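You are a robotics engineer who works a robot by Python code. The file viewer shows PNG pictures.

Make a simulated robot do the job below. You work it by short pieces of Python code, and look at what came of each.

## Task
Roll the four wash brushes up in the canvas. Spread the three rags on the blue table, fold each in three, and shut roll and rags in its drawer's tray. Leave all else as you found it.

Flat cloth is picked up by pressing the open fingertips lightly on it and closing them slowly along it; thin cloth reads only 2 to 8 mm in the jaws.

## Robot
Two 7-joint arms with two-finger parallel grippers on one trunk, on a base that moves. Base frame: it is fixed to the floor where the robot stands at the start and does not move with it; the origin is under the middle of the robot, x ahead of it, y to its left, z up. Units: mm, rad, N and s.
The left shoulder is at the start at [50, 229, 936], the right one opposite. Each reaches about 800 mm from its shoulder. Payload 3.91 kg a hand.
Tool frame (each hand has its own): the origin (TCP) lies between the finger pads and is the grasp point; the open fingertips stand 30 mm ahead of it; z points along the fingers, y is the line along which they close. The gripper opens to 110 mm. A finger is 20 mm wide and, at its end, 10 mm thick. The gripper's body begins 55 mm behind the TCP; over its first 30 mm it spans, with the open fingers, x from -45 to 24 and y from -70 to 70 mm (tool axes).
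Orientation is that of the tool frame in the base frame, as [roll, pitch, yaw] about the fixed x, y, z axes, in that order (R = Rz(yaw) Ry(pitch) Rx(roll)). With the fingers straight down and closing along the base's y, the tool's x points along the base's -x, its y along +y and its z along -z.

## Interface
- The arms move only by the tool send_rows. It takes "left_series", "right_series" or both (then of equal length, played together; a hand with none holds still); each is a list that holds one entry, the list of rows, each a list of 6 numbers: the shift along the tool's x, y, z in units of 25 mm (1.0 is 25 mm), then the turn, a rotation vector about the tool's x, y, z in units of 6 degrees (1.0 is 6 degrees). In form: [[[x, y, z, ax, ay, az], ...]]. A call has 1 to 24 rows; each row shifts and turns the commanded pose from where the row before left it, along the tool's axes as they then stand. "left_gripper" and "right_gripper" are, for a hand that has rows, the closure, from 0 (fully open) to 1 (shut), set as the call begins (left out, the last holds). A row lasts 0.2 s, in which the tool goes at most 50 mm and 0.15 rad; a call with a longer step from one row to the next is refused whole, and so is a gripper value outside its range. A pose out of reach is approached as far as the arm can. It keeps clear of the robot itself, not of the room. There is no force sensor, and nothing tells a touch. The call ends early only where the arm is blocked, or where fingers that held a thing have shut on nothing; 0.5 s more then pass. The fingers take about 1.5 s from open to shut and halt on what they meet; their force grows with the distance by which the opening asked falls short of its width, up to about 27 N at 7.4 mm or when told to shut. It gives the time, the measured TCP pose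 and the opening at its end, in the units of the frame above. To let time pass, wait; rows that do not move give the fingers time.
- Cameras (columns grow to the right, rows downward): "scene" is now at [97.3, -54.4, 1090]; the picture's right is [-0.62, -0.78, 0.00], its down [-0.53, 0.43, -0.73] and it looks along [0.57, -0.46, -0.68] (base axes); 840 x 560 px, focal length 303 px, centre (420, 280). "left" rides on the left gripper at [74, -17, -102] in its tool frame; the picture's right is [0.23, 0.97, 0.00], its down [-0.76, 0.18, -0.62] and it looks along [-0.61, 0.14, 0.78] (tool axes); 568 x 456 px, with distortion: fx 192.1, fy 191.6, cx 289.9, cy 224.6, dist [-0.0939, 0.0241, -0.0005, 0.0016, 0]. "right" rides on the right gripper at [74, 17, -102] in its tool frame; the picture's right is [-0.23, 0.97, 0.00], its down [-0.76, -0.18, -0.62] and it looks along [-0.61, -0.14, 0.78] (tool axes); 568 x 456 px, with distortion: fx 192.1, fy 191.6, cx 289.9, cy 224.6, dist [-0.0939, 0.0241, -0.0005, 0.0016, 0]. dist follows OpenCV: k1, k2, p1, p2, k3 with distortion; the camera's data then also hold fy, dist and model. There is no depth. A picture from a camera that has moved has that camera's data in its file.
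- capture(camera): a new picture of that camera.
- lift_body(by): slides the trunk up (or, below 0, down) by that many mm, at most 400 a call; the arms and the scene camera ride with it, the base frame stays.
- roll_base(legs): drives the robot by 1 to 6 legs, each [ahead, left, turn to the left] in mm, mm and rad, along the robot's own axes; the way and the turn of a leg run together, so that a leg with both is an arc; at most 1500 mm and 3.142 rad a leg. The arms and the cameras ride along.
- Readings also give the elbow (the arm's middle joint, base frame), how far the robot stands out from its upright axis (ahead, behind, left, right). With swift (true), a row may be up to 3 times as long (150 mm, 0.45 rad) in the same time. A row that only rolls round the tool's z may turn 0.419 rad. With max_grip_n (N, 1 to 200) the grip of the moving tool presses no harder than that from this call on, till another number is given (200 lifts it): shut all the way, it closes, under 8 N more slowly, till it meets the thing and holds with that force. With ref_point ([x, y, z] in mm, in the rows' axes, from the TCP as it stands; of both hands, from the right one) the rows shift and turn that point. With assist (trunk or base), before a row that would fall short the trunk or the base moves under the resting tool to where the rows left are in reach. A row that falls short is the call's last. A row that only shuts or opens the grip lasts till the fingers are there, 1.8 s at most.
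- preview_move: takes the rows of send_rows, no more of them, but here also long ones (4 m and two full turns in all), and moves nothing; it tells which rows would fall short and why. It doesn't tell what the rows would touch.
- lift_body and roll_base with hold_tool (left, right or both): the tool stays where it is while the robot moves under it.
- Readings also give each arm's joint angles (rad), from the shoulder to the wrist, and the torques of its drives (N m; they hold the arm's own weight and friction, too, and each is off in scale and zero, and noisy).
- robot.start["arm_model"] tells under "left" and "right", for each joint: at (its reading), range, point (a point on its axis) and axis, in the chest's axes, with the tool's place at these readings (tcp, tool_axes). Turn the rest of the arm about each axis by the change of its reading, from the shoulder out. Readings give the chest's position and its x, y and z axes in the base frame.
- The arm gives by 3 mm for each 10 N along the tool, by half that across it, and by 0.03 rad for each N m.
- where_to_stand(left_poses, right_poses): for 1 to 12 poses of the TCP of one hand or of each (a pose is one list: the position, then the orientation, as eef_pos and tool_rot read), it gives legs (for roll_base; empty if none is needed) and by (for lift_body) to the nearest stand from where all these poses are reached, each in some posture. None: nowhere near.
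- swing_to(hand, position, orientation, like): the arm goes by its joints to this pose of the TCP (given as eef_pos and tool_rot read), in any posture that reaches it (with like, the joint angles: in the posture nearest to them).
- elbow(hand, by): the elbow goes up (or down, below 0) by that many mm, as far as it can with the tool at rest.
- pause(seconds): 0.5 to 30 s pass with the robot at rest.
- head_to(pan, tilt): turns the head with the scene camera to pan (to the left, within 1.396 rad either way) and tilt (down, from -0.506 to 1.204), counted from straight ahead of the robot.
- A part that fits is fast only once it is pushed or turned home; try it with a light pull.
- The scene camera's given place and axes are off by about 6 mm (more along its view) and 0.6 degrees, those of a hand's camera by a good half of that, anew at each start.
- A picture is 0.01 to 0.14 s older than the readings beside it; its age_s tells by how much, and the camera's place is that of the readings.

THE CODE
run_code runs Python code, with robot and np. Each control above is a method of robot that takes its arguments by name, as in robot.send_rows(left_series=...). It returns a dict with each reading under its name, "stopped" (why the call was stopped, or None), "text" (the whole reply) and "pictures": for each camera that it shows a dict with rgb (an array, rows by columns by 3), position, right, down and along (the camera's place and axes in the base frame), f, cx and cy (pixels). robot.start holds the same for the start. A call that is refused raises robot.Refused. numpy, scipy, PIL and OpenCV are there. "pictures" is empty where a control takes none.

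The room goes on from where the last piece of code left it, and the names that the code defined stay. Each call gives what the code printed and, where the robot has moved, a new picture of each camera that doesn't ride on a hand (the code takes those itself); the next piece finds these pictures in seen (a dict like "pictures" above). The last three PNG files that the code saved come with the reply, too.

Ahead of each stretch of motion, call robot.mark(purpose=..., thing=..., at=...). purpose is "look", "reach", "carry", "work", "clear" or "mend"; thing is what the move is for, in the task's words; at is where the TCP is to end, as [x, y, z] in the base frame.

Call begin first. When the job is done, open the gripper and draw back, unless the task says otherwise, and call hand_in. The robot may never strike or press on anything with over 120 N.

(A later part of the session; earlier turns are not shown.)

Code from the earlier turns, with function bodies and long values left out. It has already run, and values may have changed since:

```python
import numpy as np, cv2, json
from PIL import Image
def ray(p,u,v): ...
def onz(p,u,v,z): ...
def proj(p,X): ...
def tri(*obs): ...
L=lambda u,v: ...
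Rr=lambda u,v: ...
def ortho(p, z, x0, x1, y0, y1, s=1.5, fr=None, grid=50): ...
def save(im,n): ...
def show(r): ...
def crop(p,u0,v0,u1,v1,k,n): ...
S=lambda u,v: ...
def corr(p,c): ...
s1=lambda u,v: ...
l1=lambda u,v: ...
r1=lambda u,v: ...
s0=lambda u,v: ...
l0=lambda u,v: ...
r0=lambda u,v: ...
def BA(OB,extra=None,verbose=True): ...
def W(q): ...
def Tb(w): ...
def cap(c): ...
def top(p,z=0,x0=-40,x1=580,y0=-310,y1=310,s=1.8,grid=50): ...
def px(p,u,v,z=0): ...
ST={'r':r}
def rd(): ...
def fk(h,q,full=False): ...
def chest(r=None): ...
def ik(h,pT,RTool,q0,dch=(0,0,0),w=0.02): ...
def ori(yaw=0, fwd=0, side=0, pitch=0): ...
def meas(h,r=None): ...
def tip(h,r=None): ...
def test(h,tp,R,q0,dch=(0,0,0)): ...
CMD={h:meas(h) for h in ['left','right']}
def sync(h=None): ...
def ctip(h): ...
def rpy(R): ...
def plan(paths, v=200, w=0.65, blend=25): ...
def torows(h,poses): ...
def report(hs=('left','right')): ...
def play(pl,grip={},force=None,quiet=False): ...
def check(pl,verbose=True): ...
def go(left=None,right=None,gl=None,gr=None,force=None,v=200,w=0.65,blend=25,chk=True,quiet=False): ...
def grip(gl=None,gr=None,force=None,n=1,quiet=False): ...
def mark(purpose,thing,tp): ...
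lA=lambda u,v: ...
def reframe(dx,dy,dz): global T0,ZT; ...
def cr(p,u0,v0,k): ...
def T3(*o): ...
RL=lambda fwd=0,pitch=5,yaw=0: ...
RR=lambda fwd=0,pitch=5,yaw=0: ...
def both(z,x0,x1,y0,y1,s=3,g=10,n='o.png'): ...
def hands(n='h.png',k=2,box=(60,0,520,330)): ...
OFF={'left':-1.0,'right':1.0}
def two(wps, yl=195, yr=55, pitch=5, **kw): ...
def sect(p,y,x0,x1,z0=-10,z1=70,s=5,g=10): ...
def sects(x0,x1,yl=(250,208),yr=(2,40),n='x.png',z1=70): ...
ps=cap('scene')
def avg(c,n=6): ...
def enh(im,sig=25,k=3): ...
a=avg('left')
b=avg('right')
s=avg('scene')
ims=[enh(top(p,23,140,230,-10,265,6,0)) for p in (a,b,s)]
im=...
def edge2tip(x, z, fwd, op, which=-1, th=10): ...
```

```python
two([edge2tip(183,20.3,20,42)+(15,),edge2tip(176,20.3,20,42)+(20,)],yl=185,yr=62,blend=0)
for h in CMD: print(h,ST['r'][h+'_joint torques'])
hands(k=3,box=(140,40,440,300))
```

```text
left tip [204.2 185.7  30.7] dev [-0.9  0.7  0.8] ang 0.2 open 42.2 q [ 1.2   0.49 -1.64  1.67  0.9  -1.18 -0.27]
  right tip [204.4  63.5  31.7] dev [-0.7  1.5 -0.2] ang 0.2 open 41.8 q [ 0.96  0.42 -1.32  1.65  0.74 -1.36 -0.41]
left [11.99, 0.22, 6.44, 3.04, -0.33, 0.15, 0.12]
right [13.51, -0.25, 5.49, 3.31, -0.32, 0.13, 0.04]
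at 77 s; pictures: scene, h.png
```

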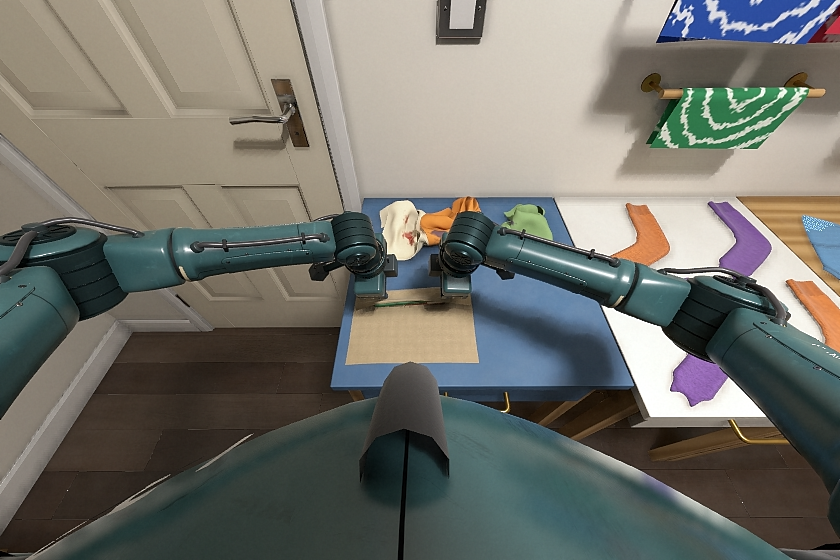

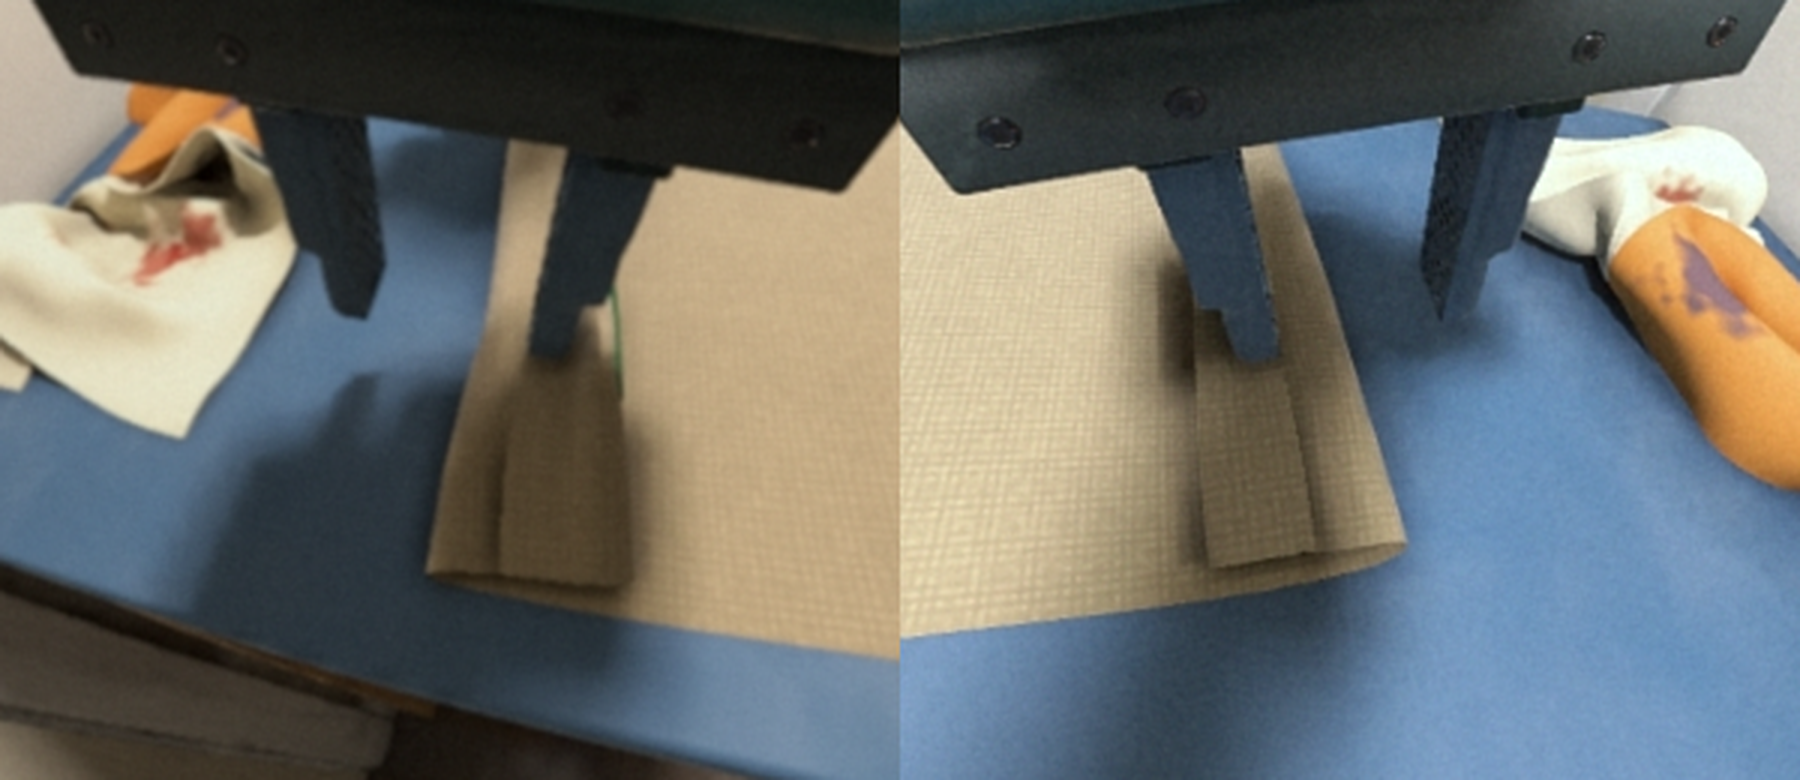

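```python
def two2(wl,wr,yl=195,yr=55,pitch=5,**kw):
    Lp=[([w[0],yl,w[1]+OFF['left']],RL(w[2],pitch))+tuple(w[3:]) for w in wl]
    Rp=[([w[0],yr,w[1]+OFF['right']],RR(w[2],pitch))+tuple(w[3:]) for w in wr]
    return go(left=Lp,right=Rp,**kw)
two2([edge2tip(181,24,20,42)+(30,),edge2tip(184,22,20,42)+(30,),edge2tip(184,18.3,20,42)+(12,)],[edge2tip(181,24,20,42)+(30,),edge2tip(185,22,20,42)+(30,),edge2tip(185,16.8,20,42)+(12,)],yl=185,yr=62,blend=0)
for h in CMD: print(h,ST['r'][h+'_joint torques'])
hands(k=3,box=(140,40,440,300))
```

```text
left tip [212.8 185.7  28.9] dev [-0.3  0.7  1. ] ang 0.2 open 41.8 q [ 1.2   0.48 -1.64  1.63  0.91 -1.17 -0.29]
  right tip [213.5  63.6  29.6] dev [-0.6  1.6  1.2] ang 0.1 open 41.8 q [ 0.96  0.41 -1.32  1.61  0.74 -1.35 -0.43]
left [11.9, -0.36, 6.22, 2.74, -0.35, 0.25, 0.03]
right [12.57, -0.43, 4.83, 2.91, -0.16, 0.11, 0.01]
at 79 s; pictures: scene, h.png
```

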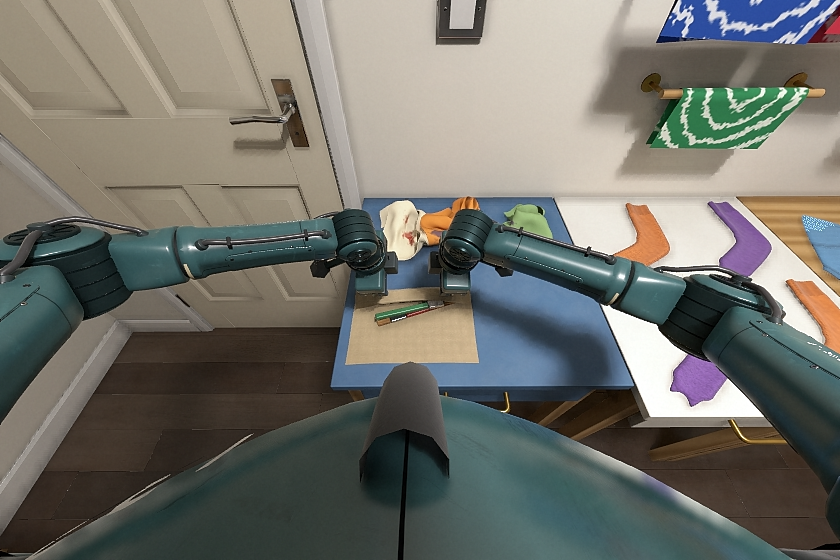

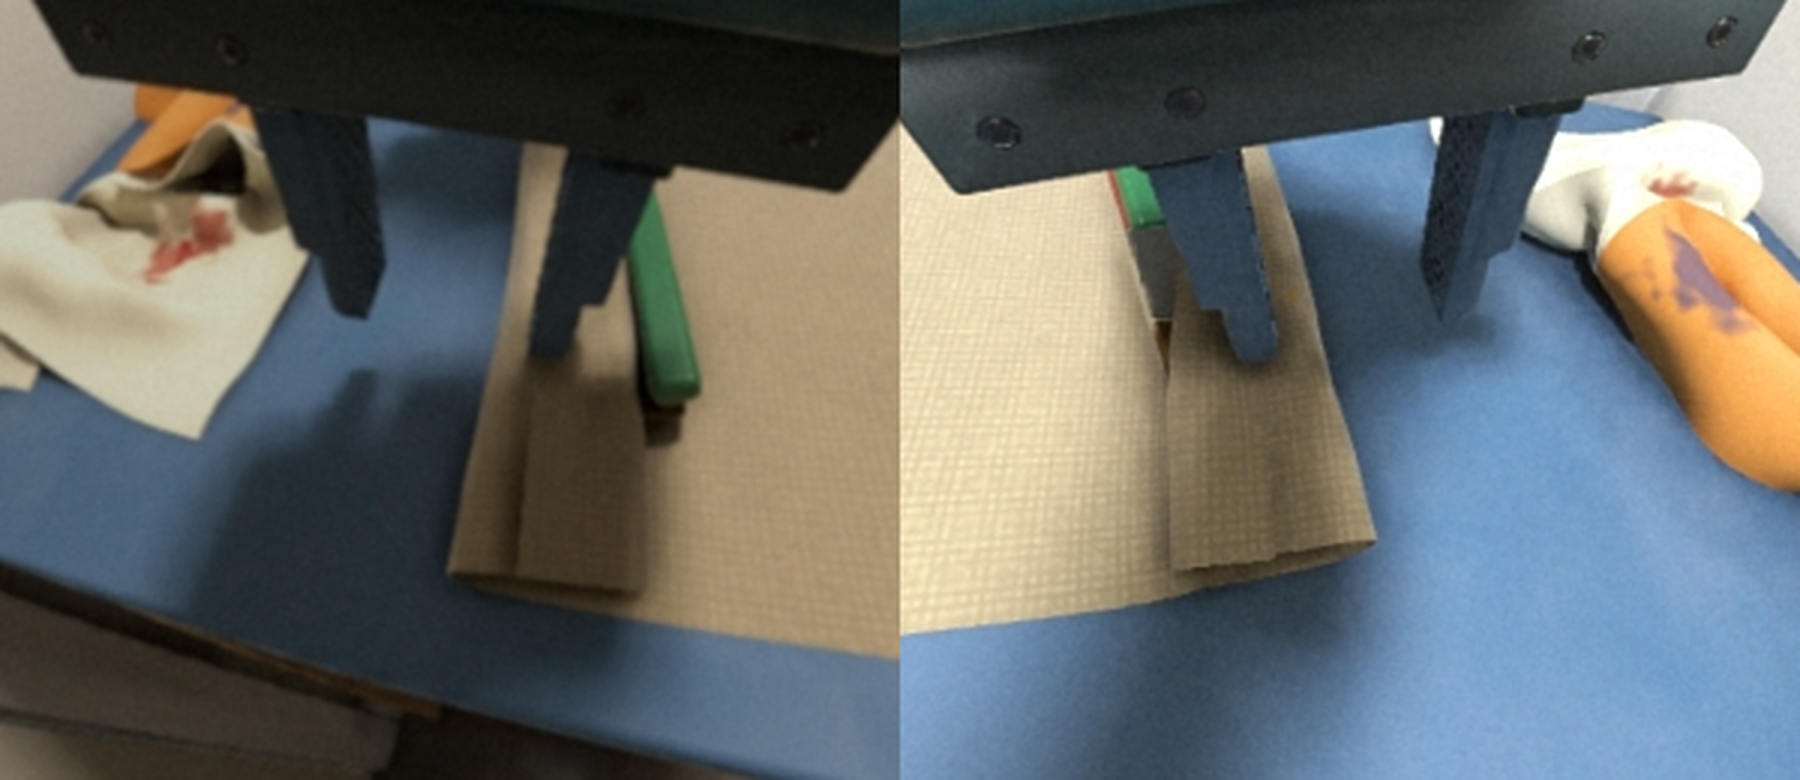

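```python
s=avg('scene');crop(s,340,260,490,380,8,'s.png')
save(top(s,10,20,260,-20,280,4,20),'o.png')
```

```text
at 79 s; pictures: s.png, o.png
```

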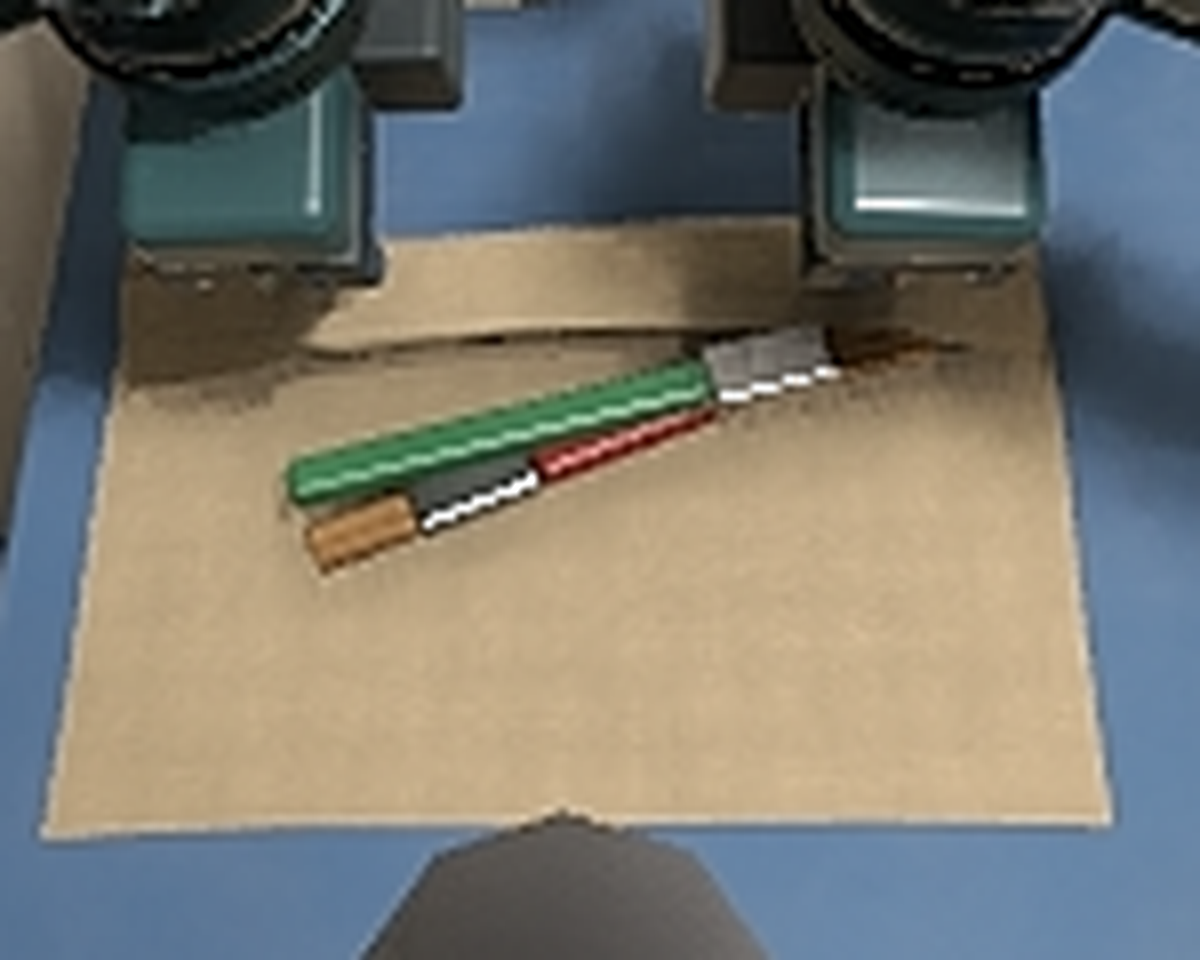

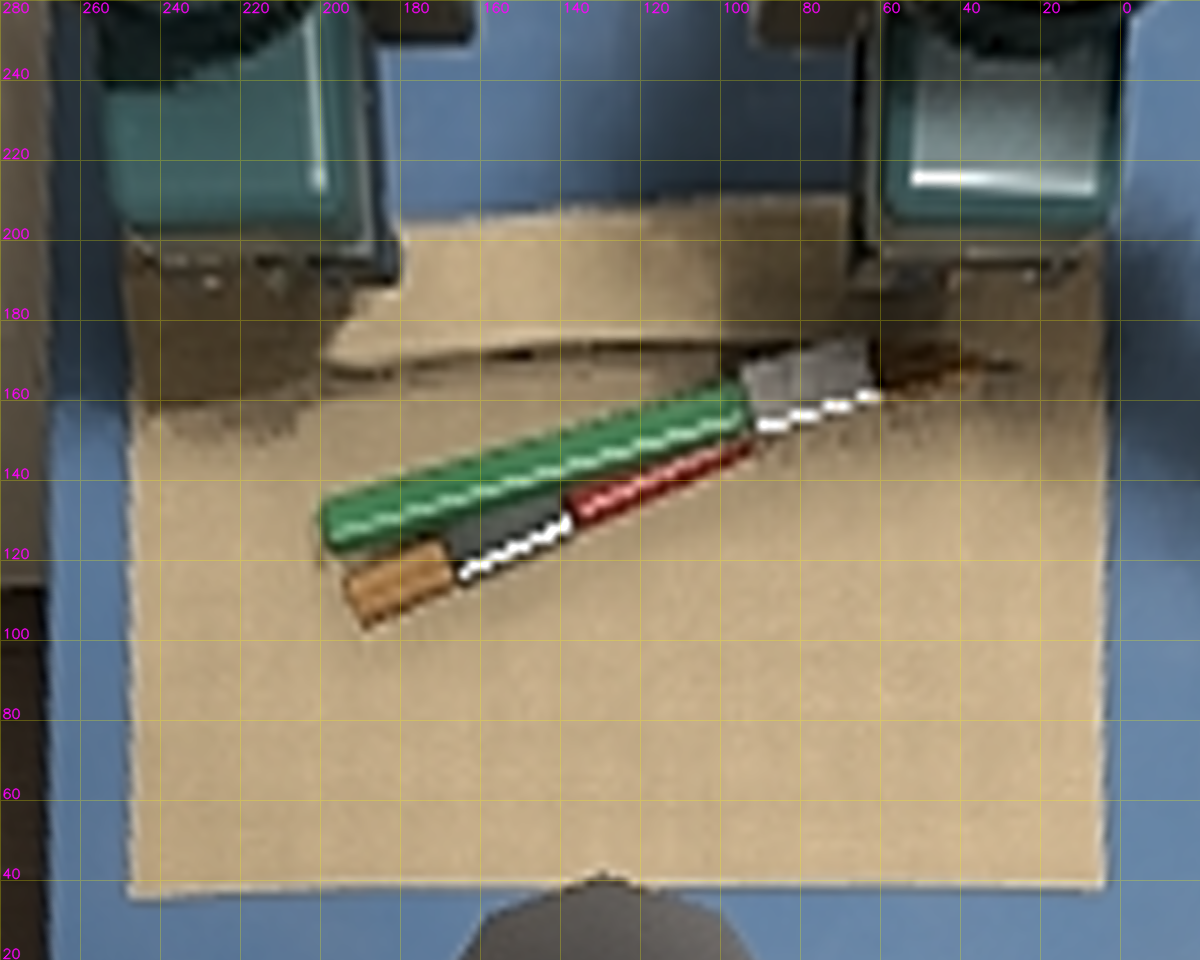

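```python
two2([edge2tip(174,18.3,20,42)+(15,)],[edge2tip(175,16.8,20,42)+(15,)],yl=185,yr=62,blend=0)
for h in CMD: print(h,ST['r'][h+'_joint torques'])
hands(k=3,box=(140,40,440,300))
s=avg('scene',3);crop(s,340,260,490,380,8,'s.png')
```

```text
left tip [201.9 185.7  28.4] dev [-1.2  0.7  0.5] ang 0.2 open 42.2 q [ 1.2   0.49 -1.64  1.68  0.89 -1.18 -0.26]
  right tip [203.4  63.4  28.9] dev [-0.8  1.4  0.5] ang 0.1 open 41.8 q [ 0.96  0.42 -1.32  1.65  0.73 -1.36 -0.41]
left [12.33, 0.04, 6.71, 2.72, -0.2, 0.22, 0.01]
right [13.48, -0.49, 5.6, 3.0, -0.2, 0.21, -0.03]
at 81 s; pictures: scene, h.png, s.png
```

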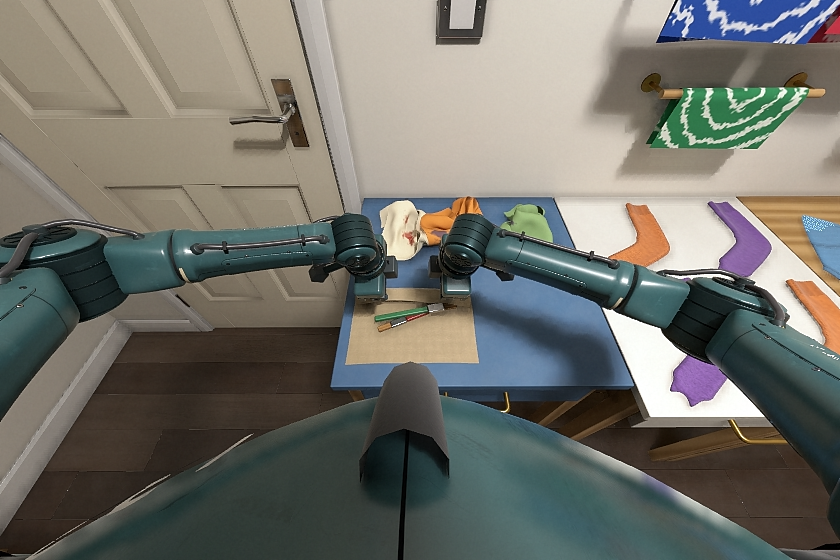

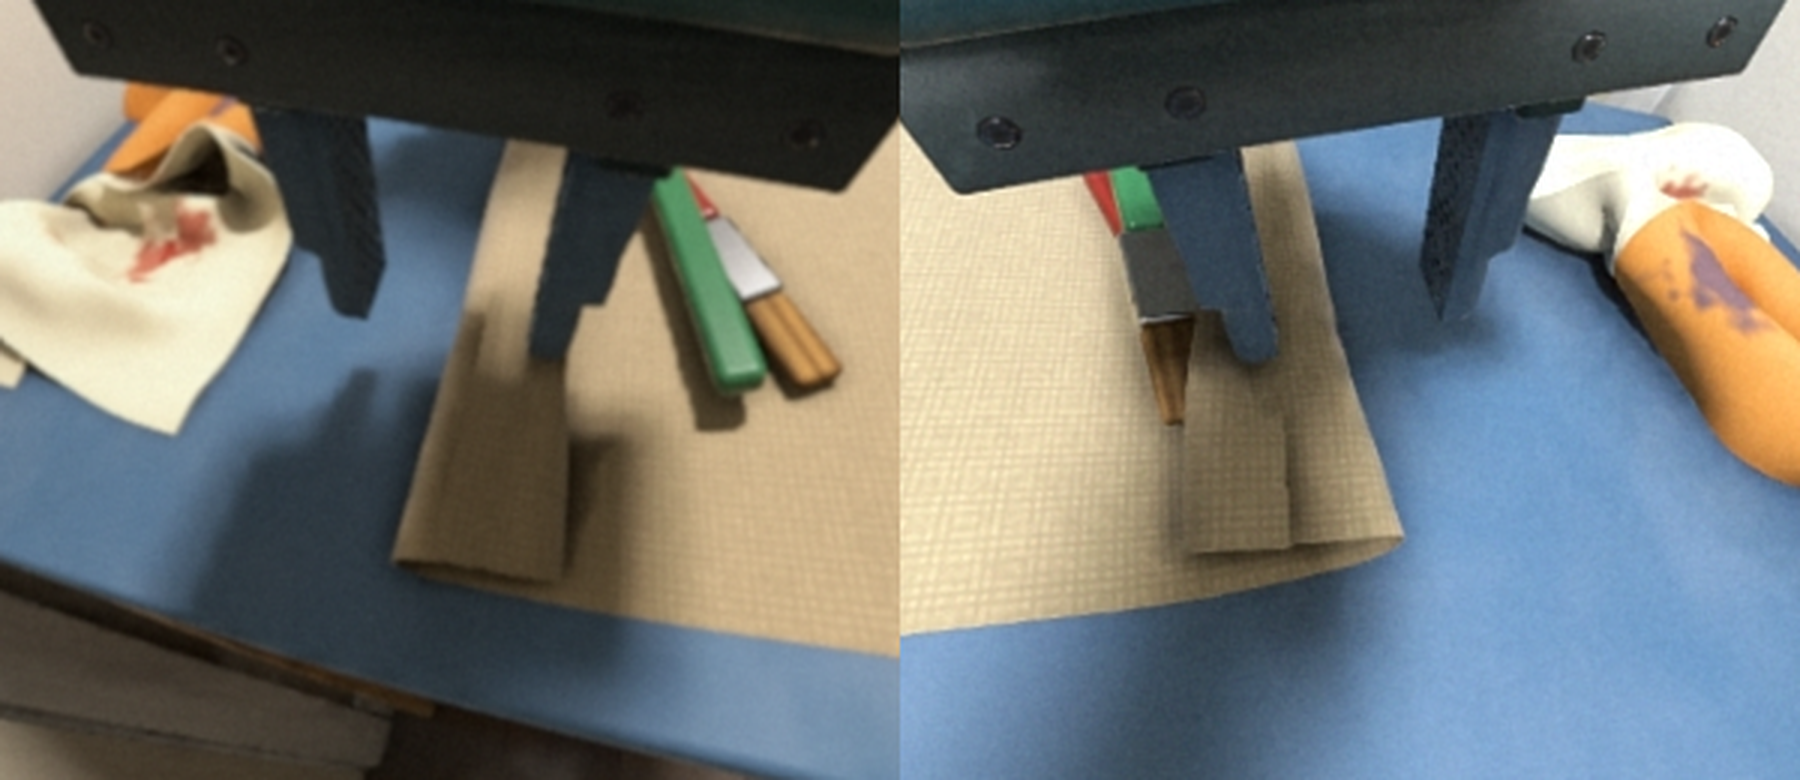

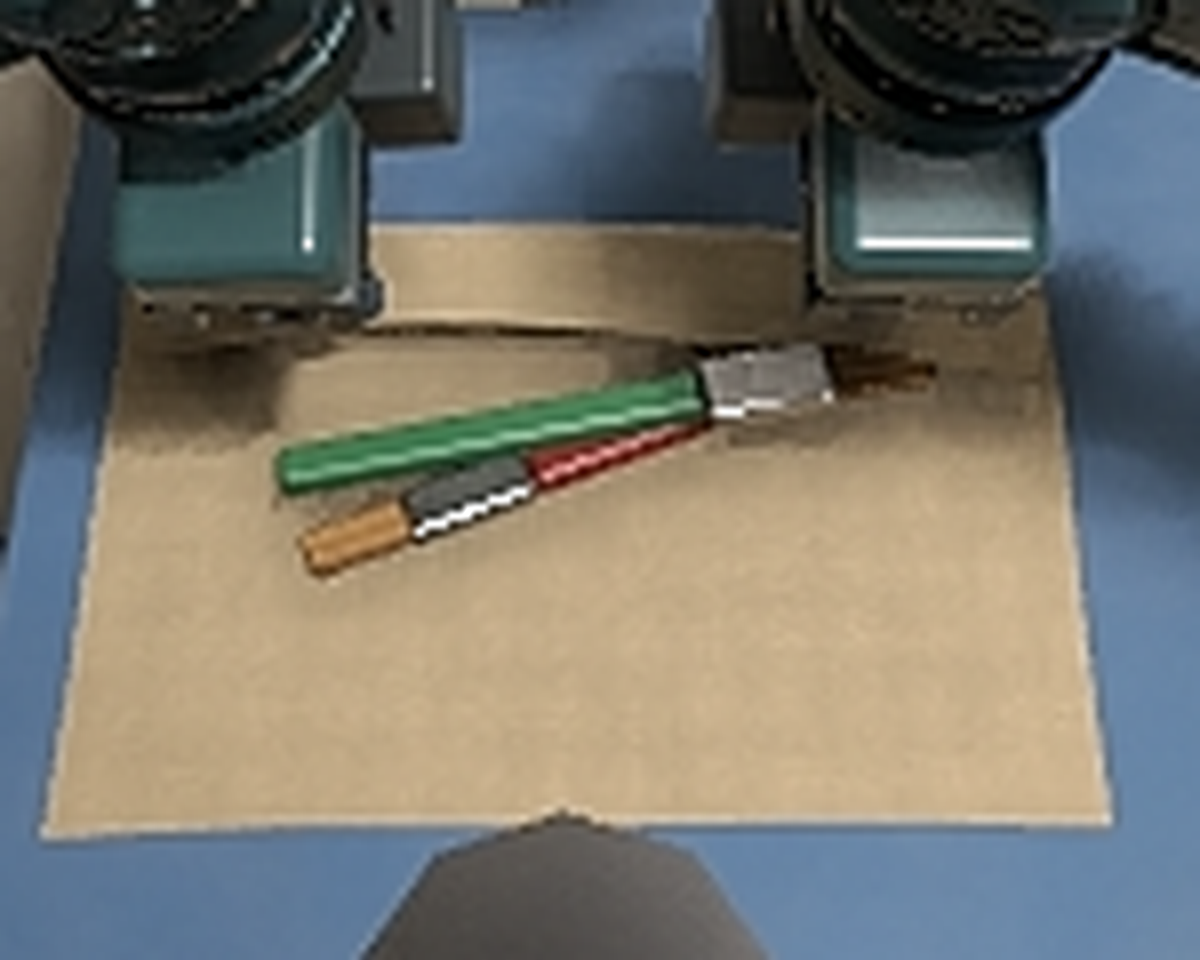

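```python
mark('mend','canvas',[190,20,30])
two([edge2tip(175,34,20,42)+(50,)],yl=185,yr=62,quiet=True)
two([edge2tip(180,36,15,2)+(80,)],yl=231,yr=20,gl=2,gr=2,pitch=2)
a,b=avg('left',3),avg('right',3)
save(np.hstack([enh(top(a,12,130,240,160,280,6,10),k=1.8),enh(top(b,12,130,240,-30,90,6,10),k=1.8)]),'o.png')
hands(k=3,box=(140,40,440,300))
s=avg('scene',3);crop(s,330,260,500,380,8,'s.png')
```

```text
left tip [189.8 231.8  38.7] dev [-0.8  0.8  0.9] ang 0.4 open 3.0 q [ 1.24  0.6  -1.64  1.73  1.02 -1.24 -0.34]
  right tip [189.   20.8  40.1] dev [-1.6  0.8  0.3] ang 0.2 open 3.0 q [ 0.99  0.52 -1.32  1.71  0.85 -1.45 -0.44]
at 83 s; pictures: scene, o.png, h.png, s.png
```

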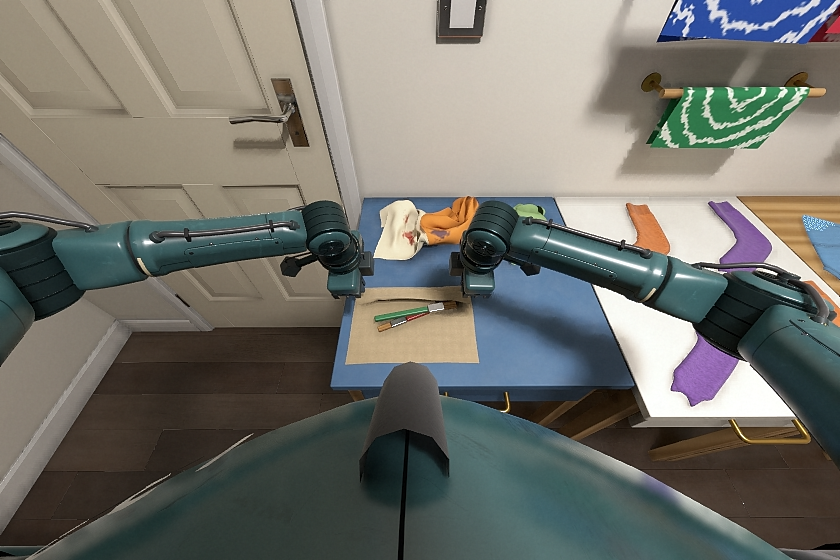

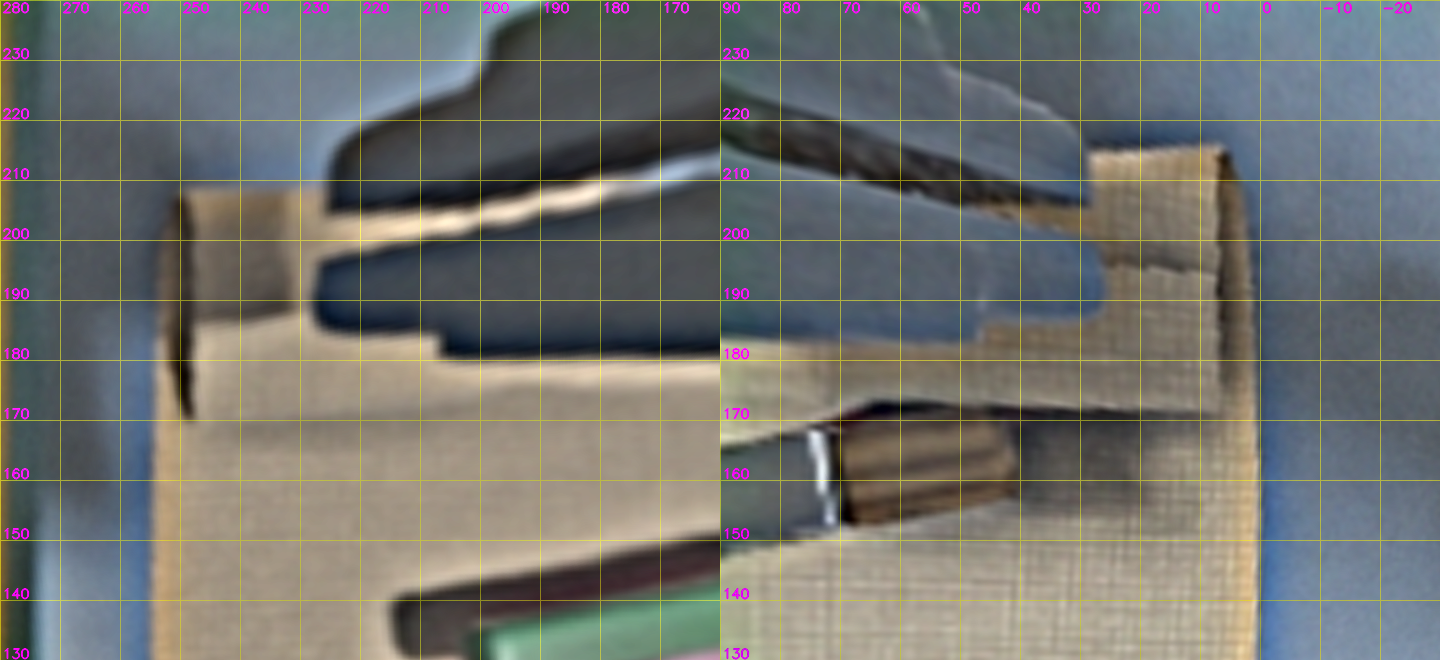

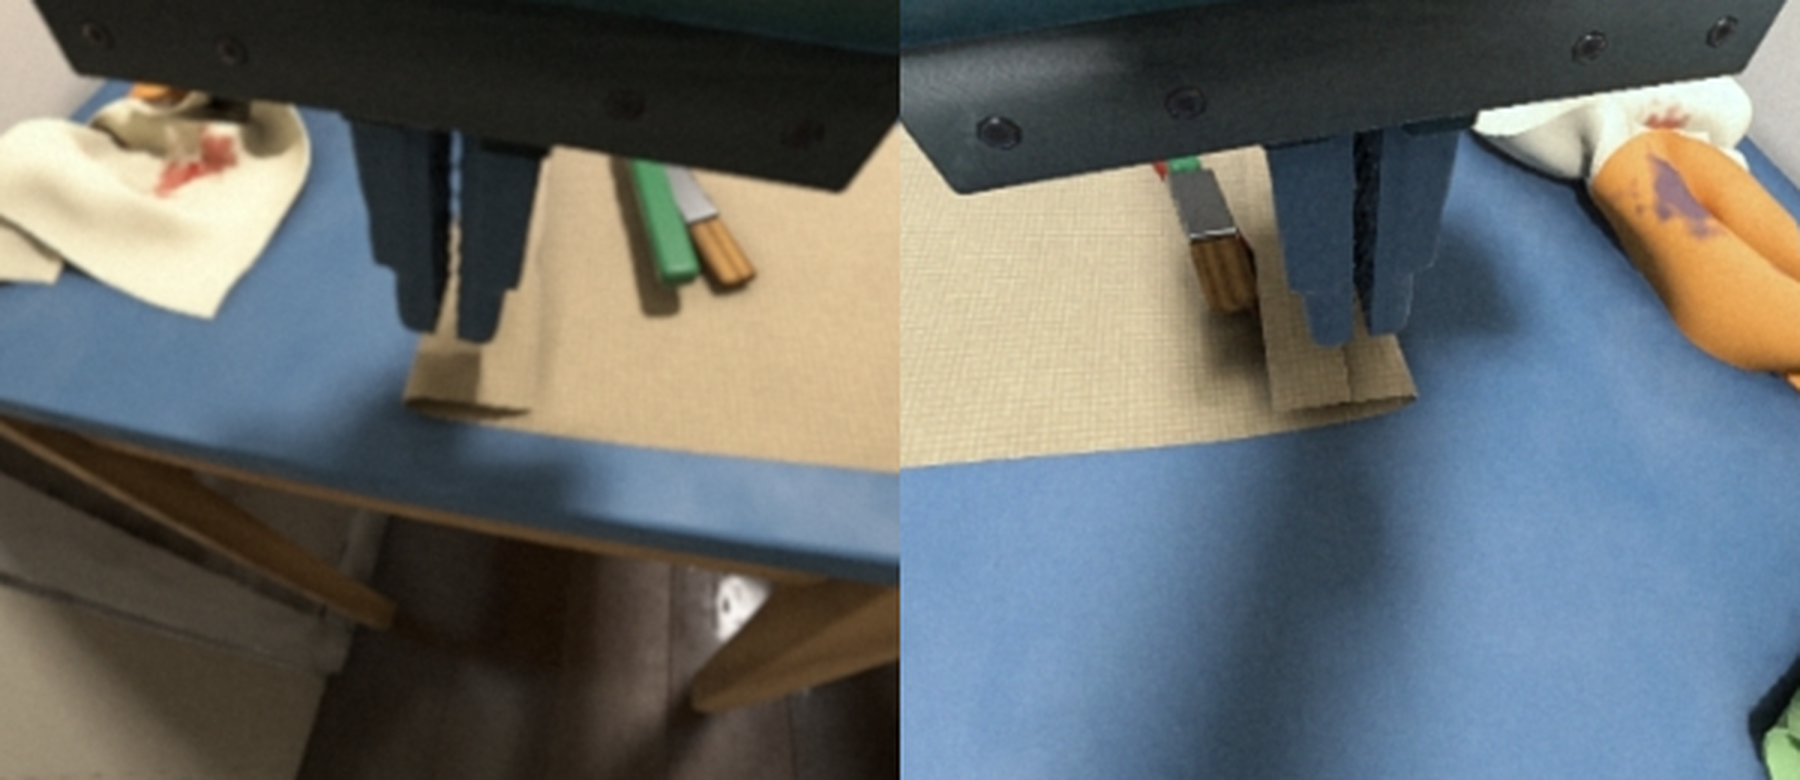

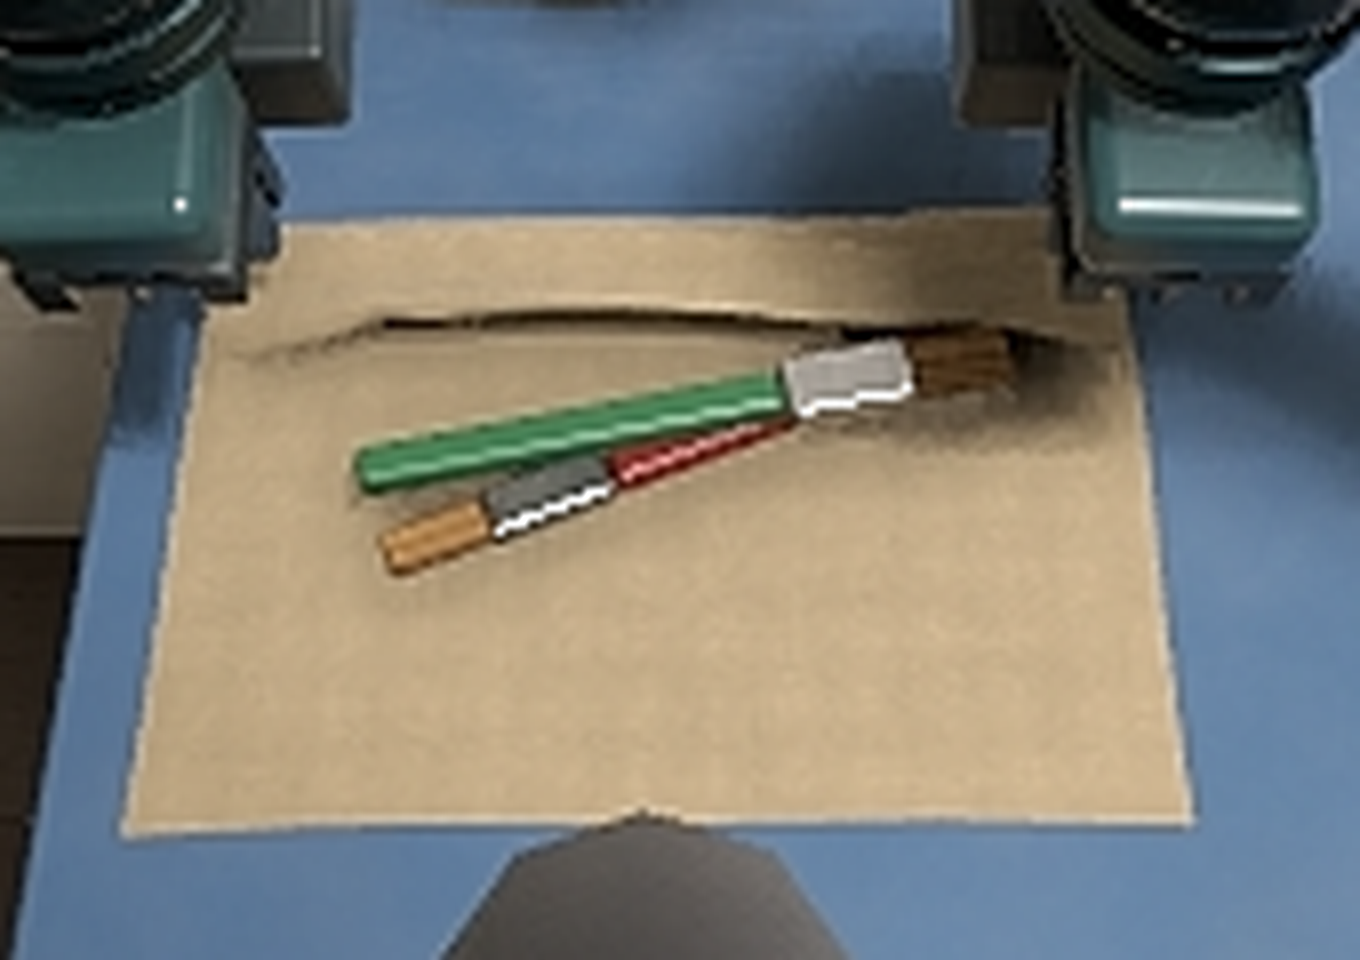

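```python
two2([edge2tip(189,16,15,2)+(60,),edge2tip(190,1,15,2)+(25,)],[edge2tip(187,16,15,2)+(60,),edge2tip(188,1,15,2)+(25,)],yl=234,yr=17,pitch=2,blend=0)
hands('h0.png',k=3,box=(140,40,440,300))
two2([edge2tip(210,0.3,15,2)+(25,)],[edge2tip(208,0.3,15,2)+(25,)],yl=234,yr=17,pitch=2,blend=0)
hands(k=3,box=(140,40,440,300))
s=avg('scene',3);crop(s,330,260,500,380,8,'s.png')
```

```text
left tip [199.7 234.6   4.1] dev [-0.9  0.6  1.3] ang 0.3 open 0.0 q [ 1.19  0.56 -1.66  1.63  0.98 -1.16 -0.37]
  right tip [198.   18.3   5.7] dev [-0.6  1.3  0.8] ang 0.1 open 0.0 q [ 0.95  0.49 -1.34  1.61  0.81 -1.36 -0.48]
  left tip [219.4 234.2   3.6] dev [-1.2  0.2  1.5] ang 0.4 open 0.0 q [ 1.19  0.53 -1.64  1.54  1.02 -1.15 -0.44]
  right tip [217.5  18.9   5.4] dev [-1.2  1.9  1.3] ang 0.1 open 0.0 q [ 0.97  0.46 -1.32  1.53  0.83 -1.34 -0.52]
at 86 s; pictures: scene, h0.png, h.png, s.png
```

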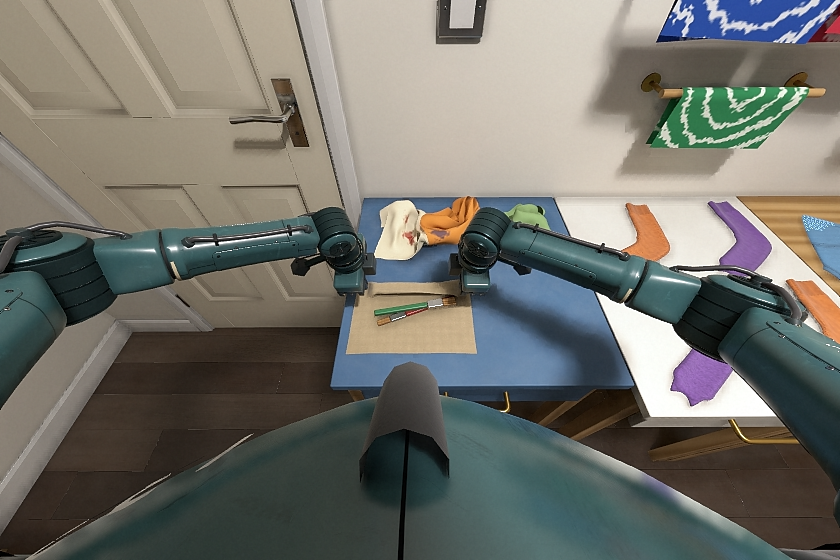

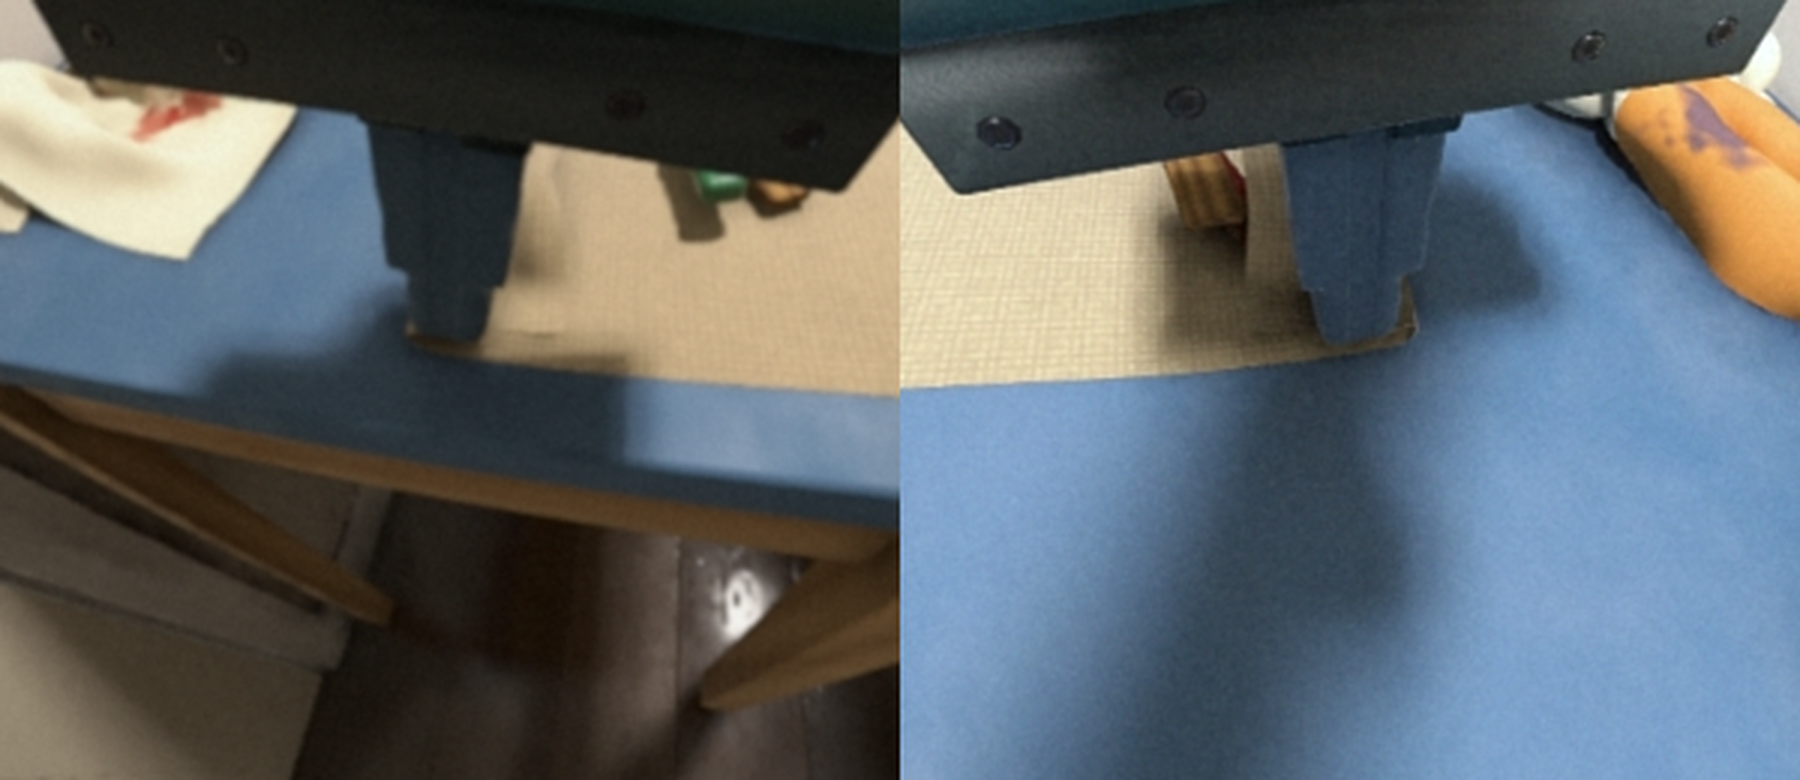

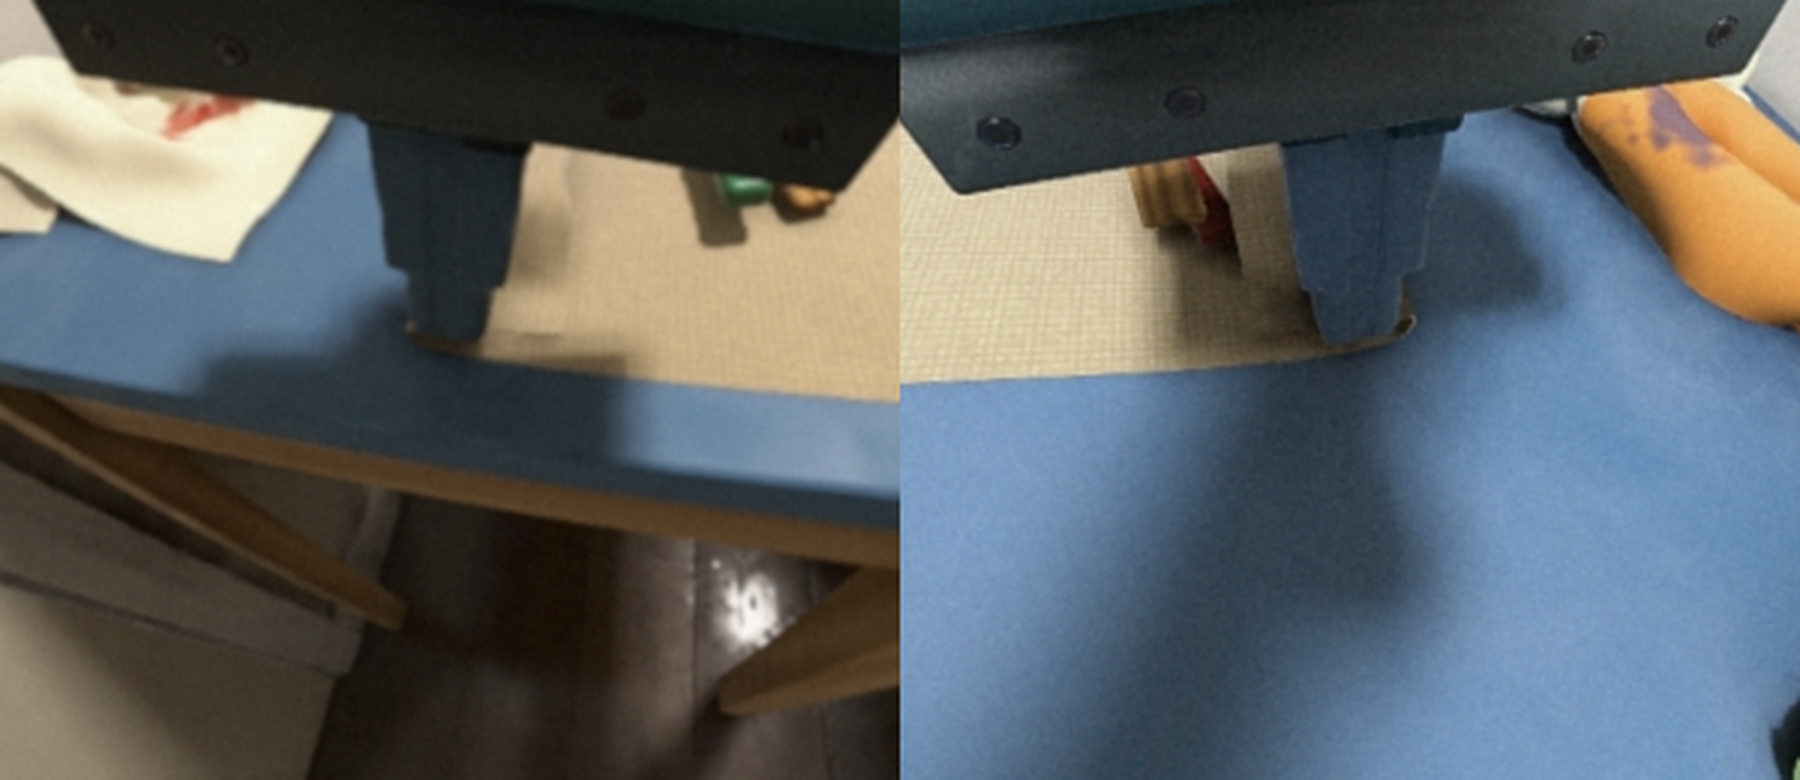

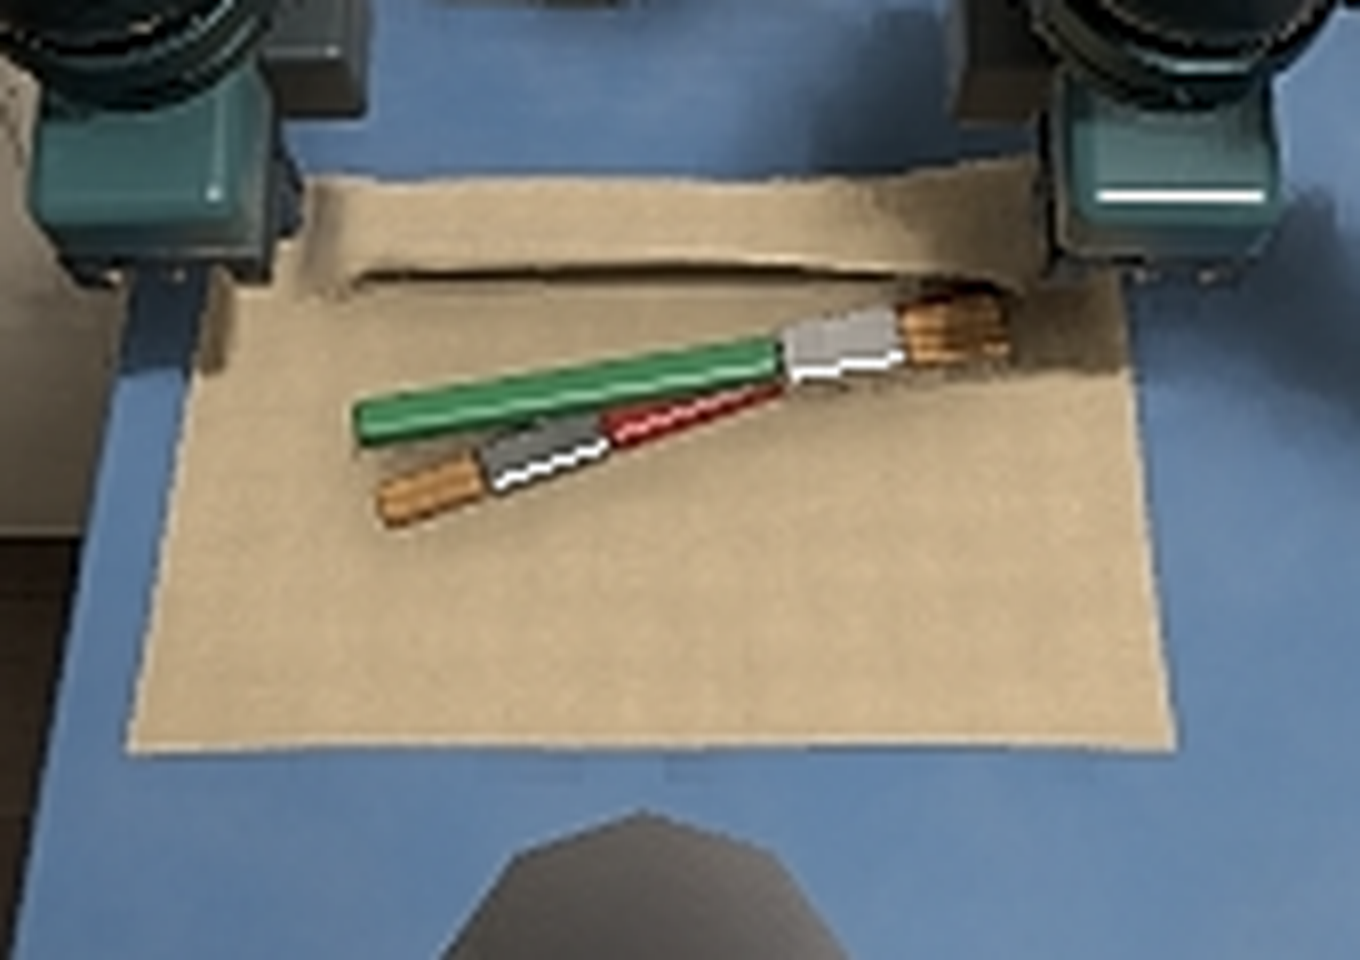

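```python
two2([(214,22,8,60),(195,20,3.5,60)],[(213,22,8,60),(193,20,3.5,60)],yl=234,yr=17,pitch=2,gl=0,gr=0,quiet=True,blend=6)
two2([(195,13,3.5,30)],[(193,13,3.5,30)],yl=234,yr=17,pitch=2,gl=19,gr=19,quiet=True)
hands('h0.png',k=3,box=(140,40,440,300))
two2([(195,-0.5,3.5,25)],[(193,-0.5,3.5,25)],yl=234,yr=17,pitch=2)
hands(k=3,box=(140,40,440,300))
```

```text
left tip [194.8 234.9   1.7] dev [-0.2  0.9  3.2] ang 0.3 open 18.9 q [ 1.19  0.5  -1.61  1.46  1.22 -1.26 -0.55]
  right tip [192.4  18.2   3.6] dev [-0.6  1.2  3.1] ang 0.2 open 18.9 q [ 0.98  0.43 -1.29  1.45  1.01 -1.45 -0.61]
at 89 s; pictures: scene, h0.png, h.png
```

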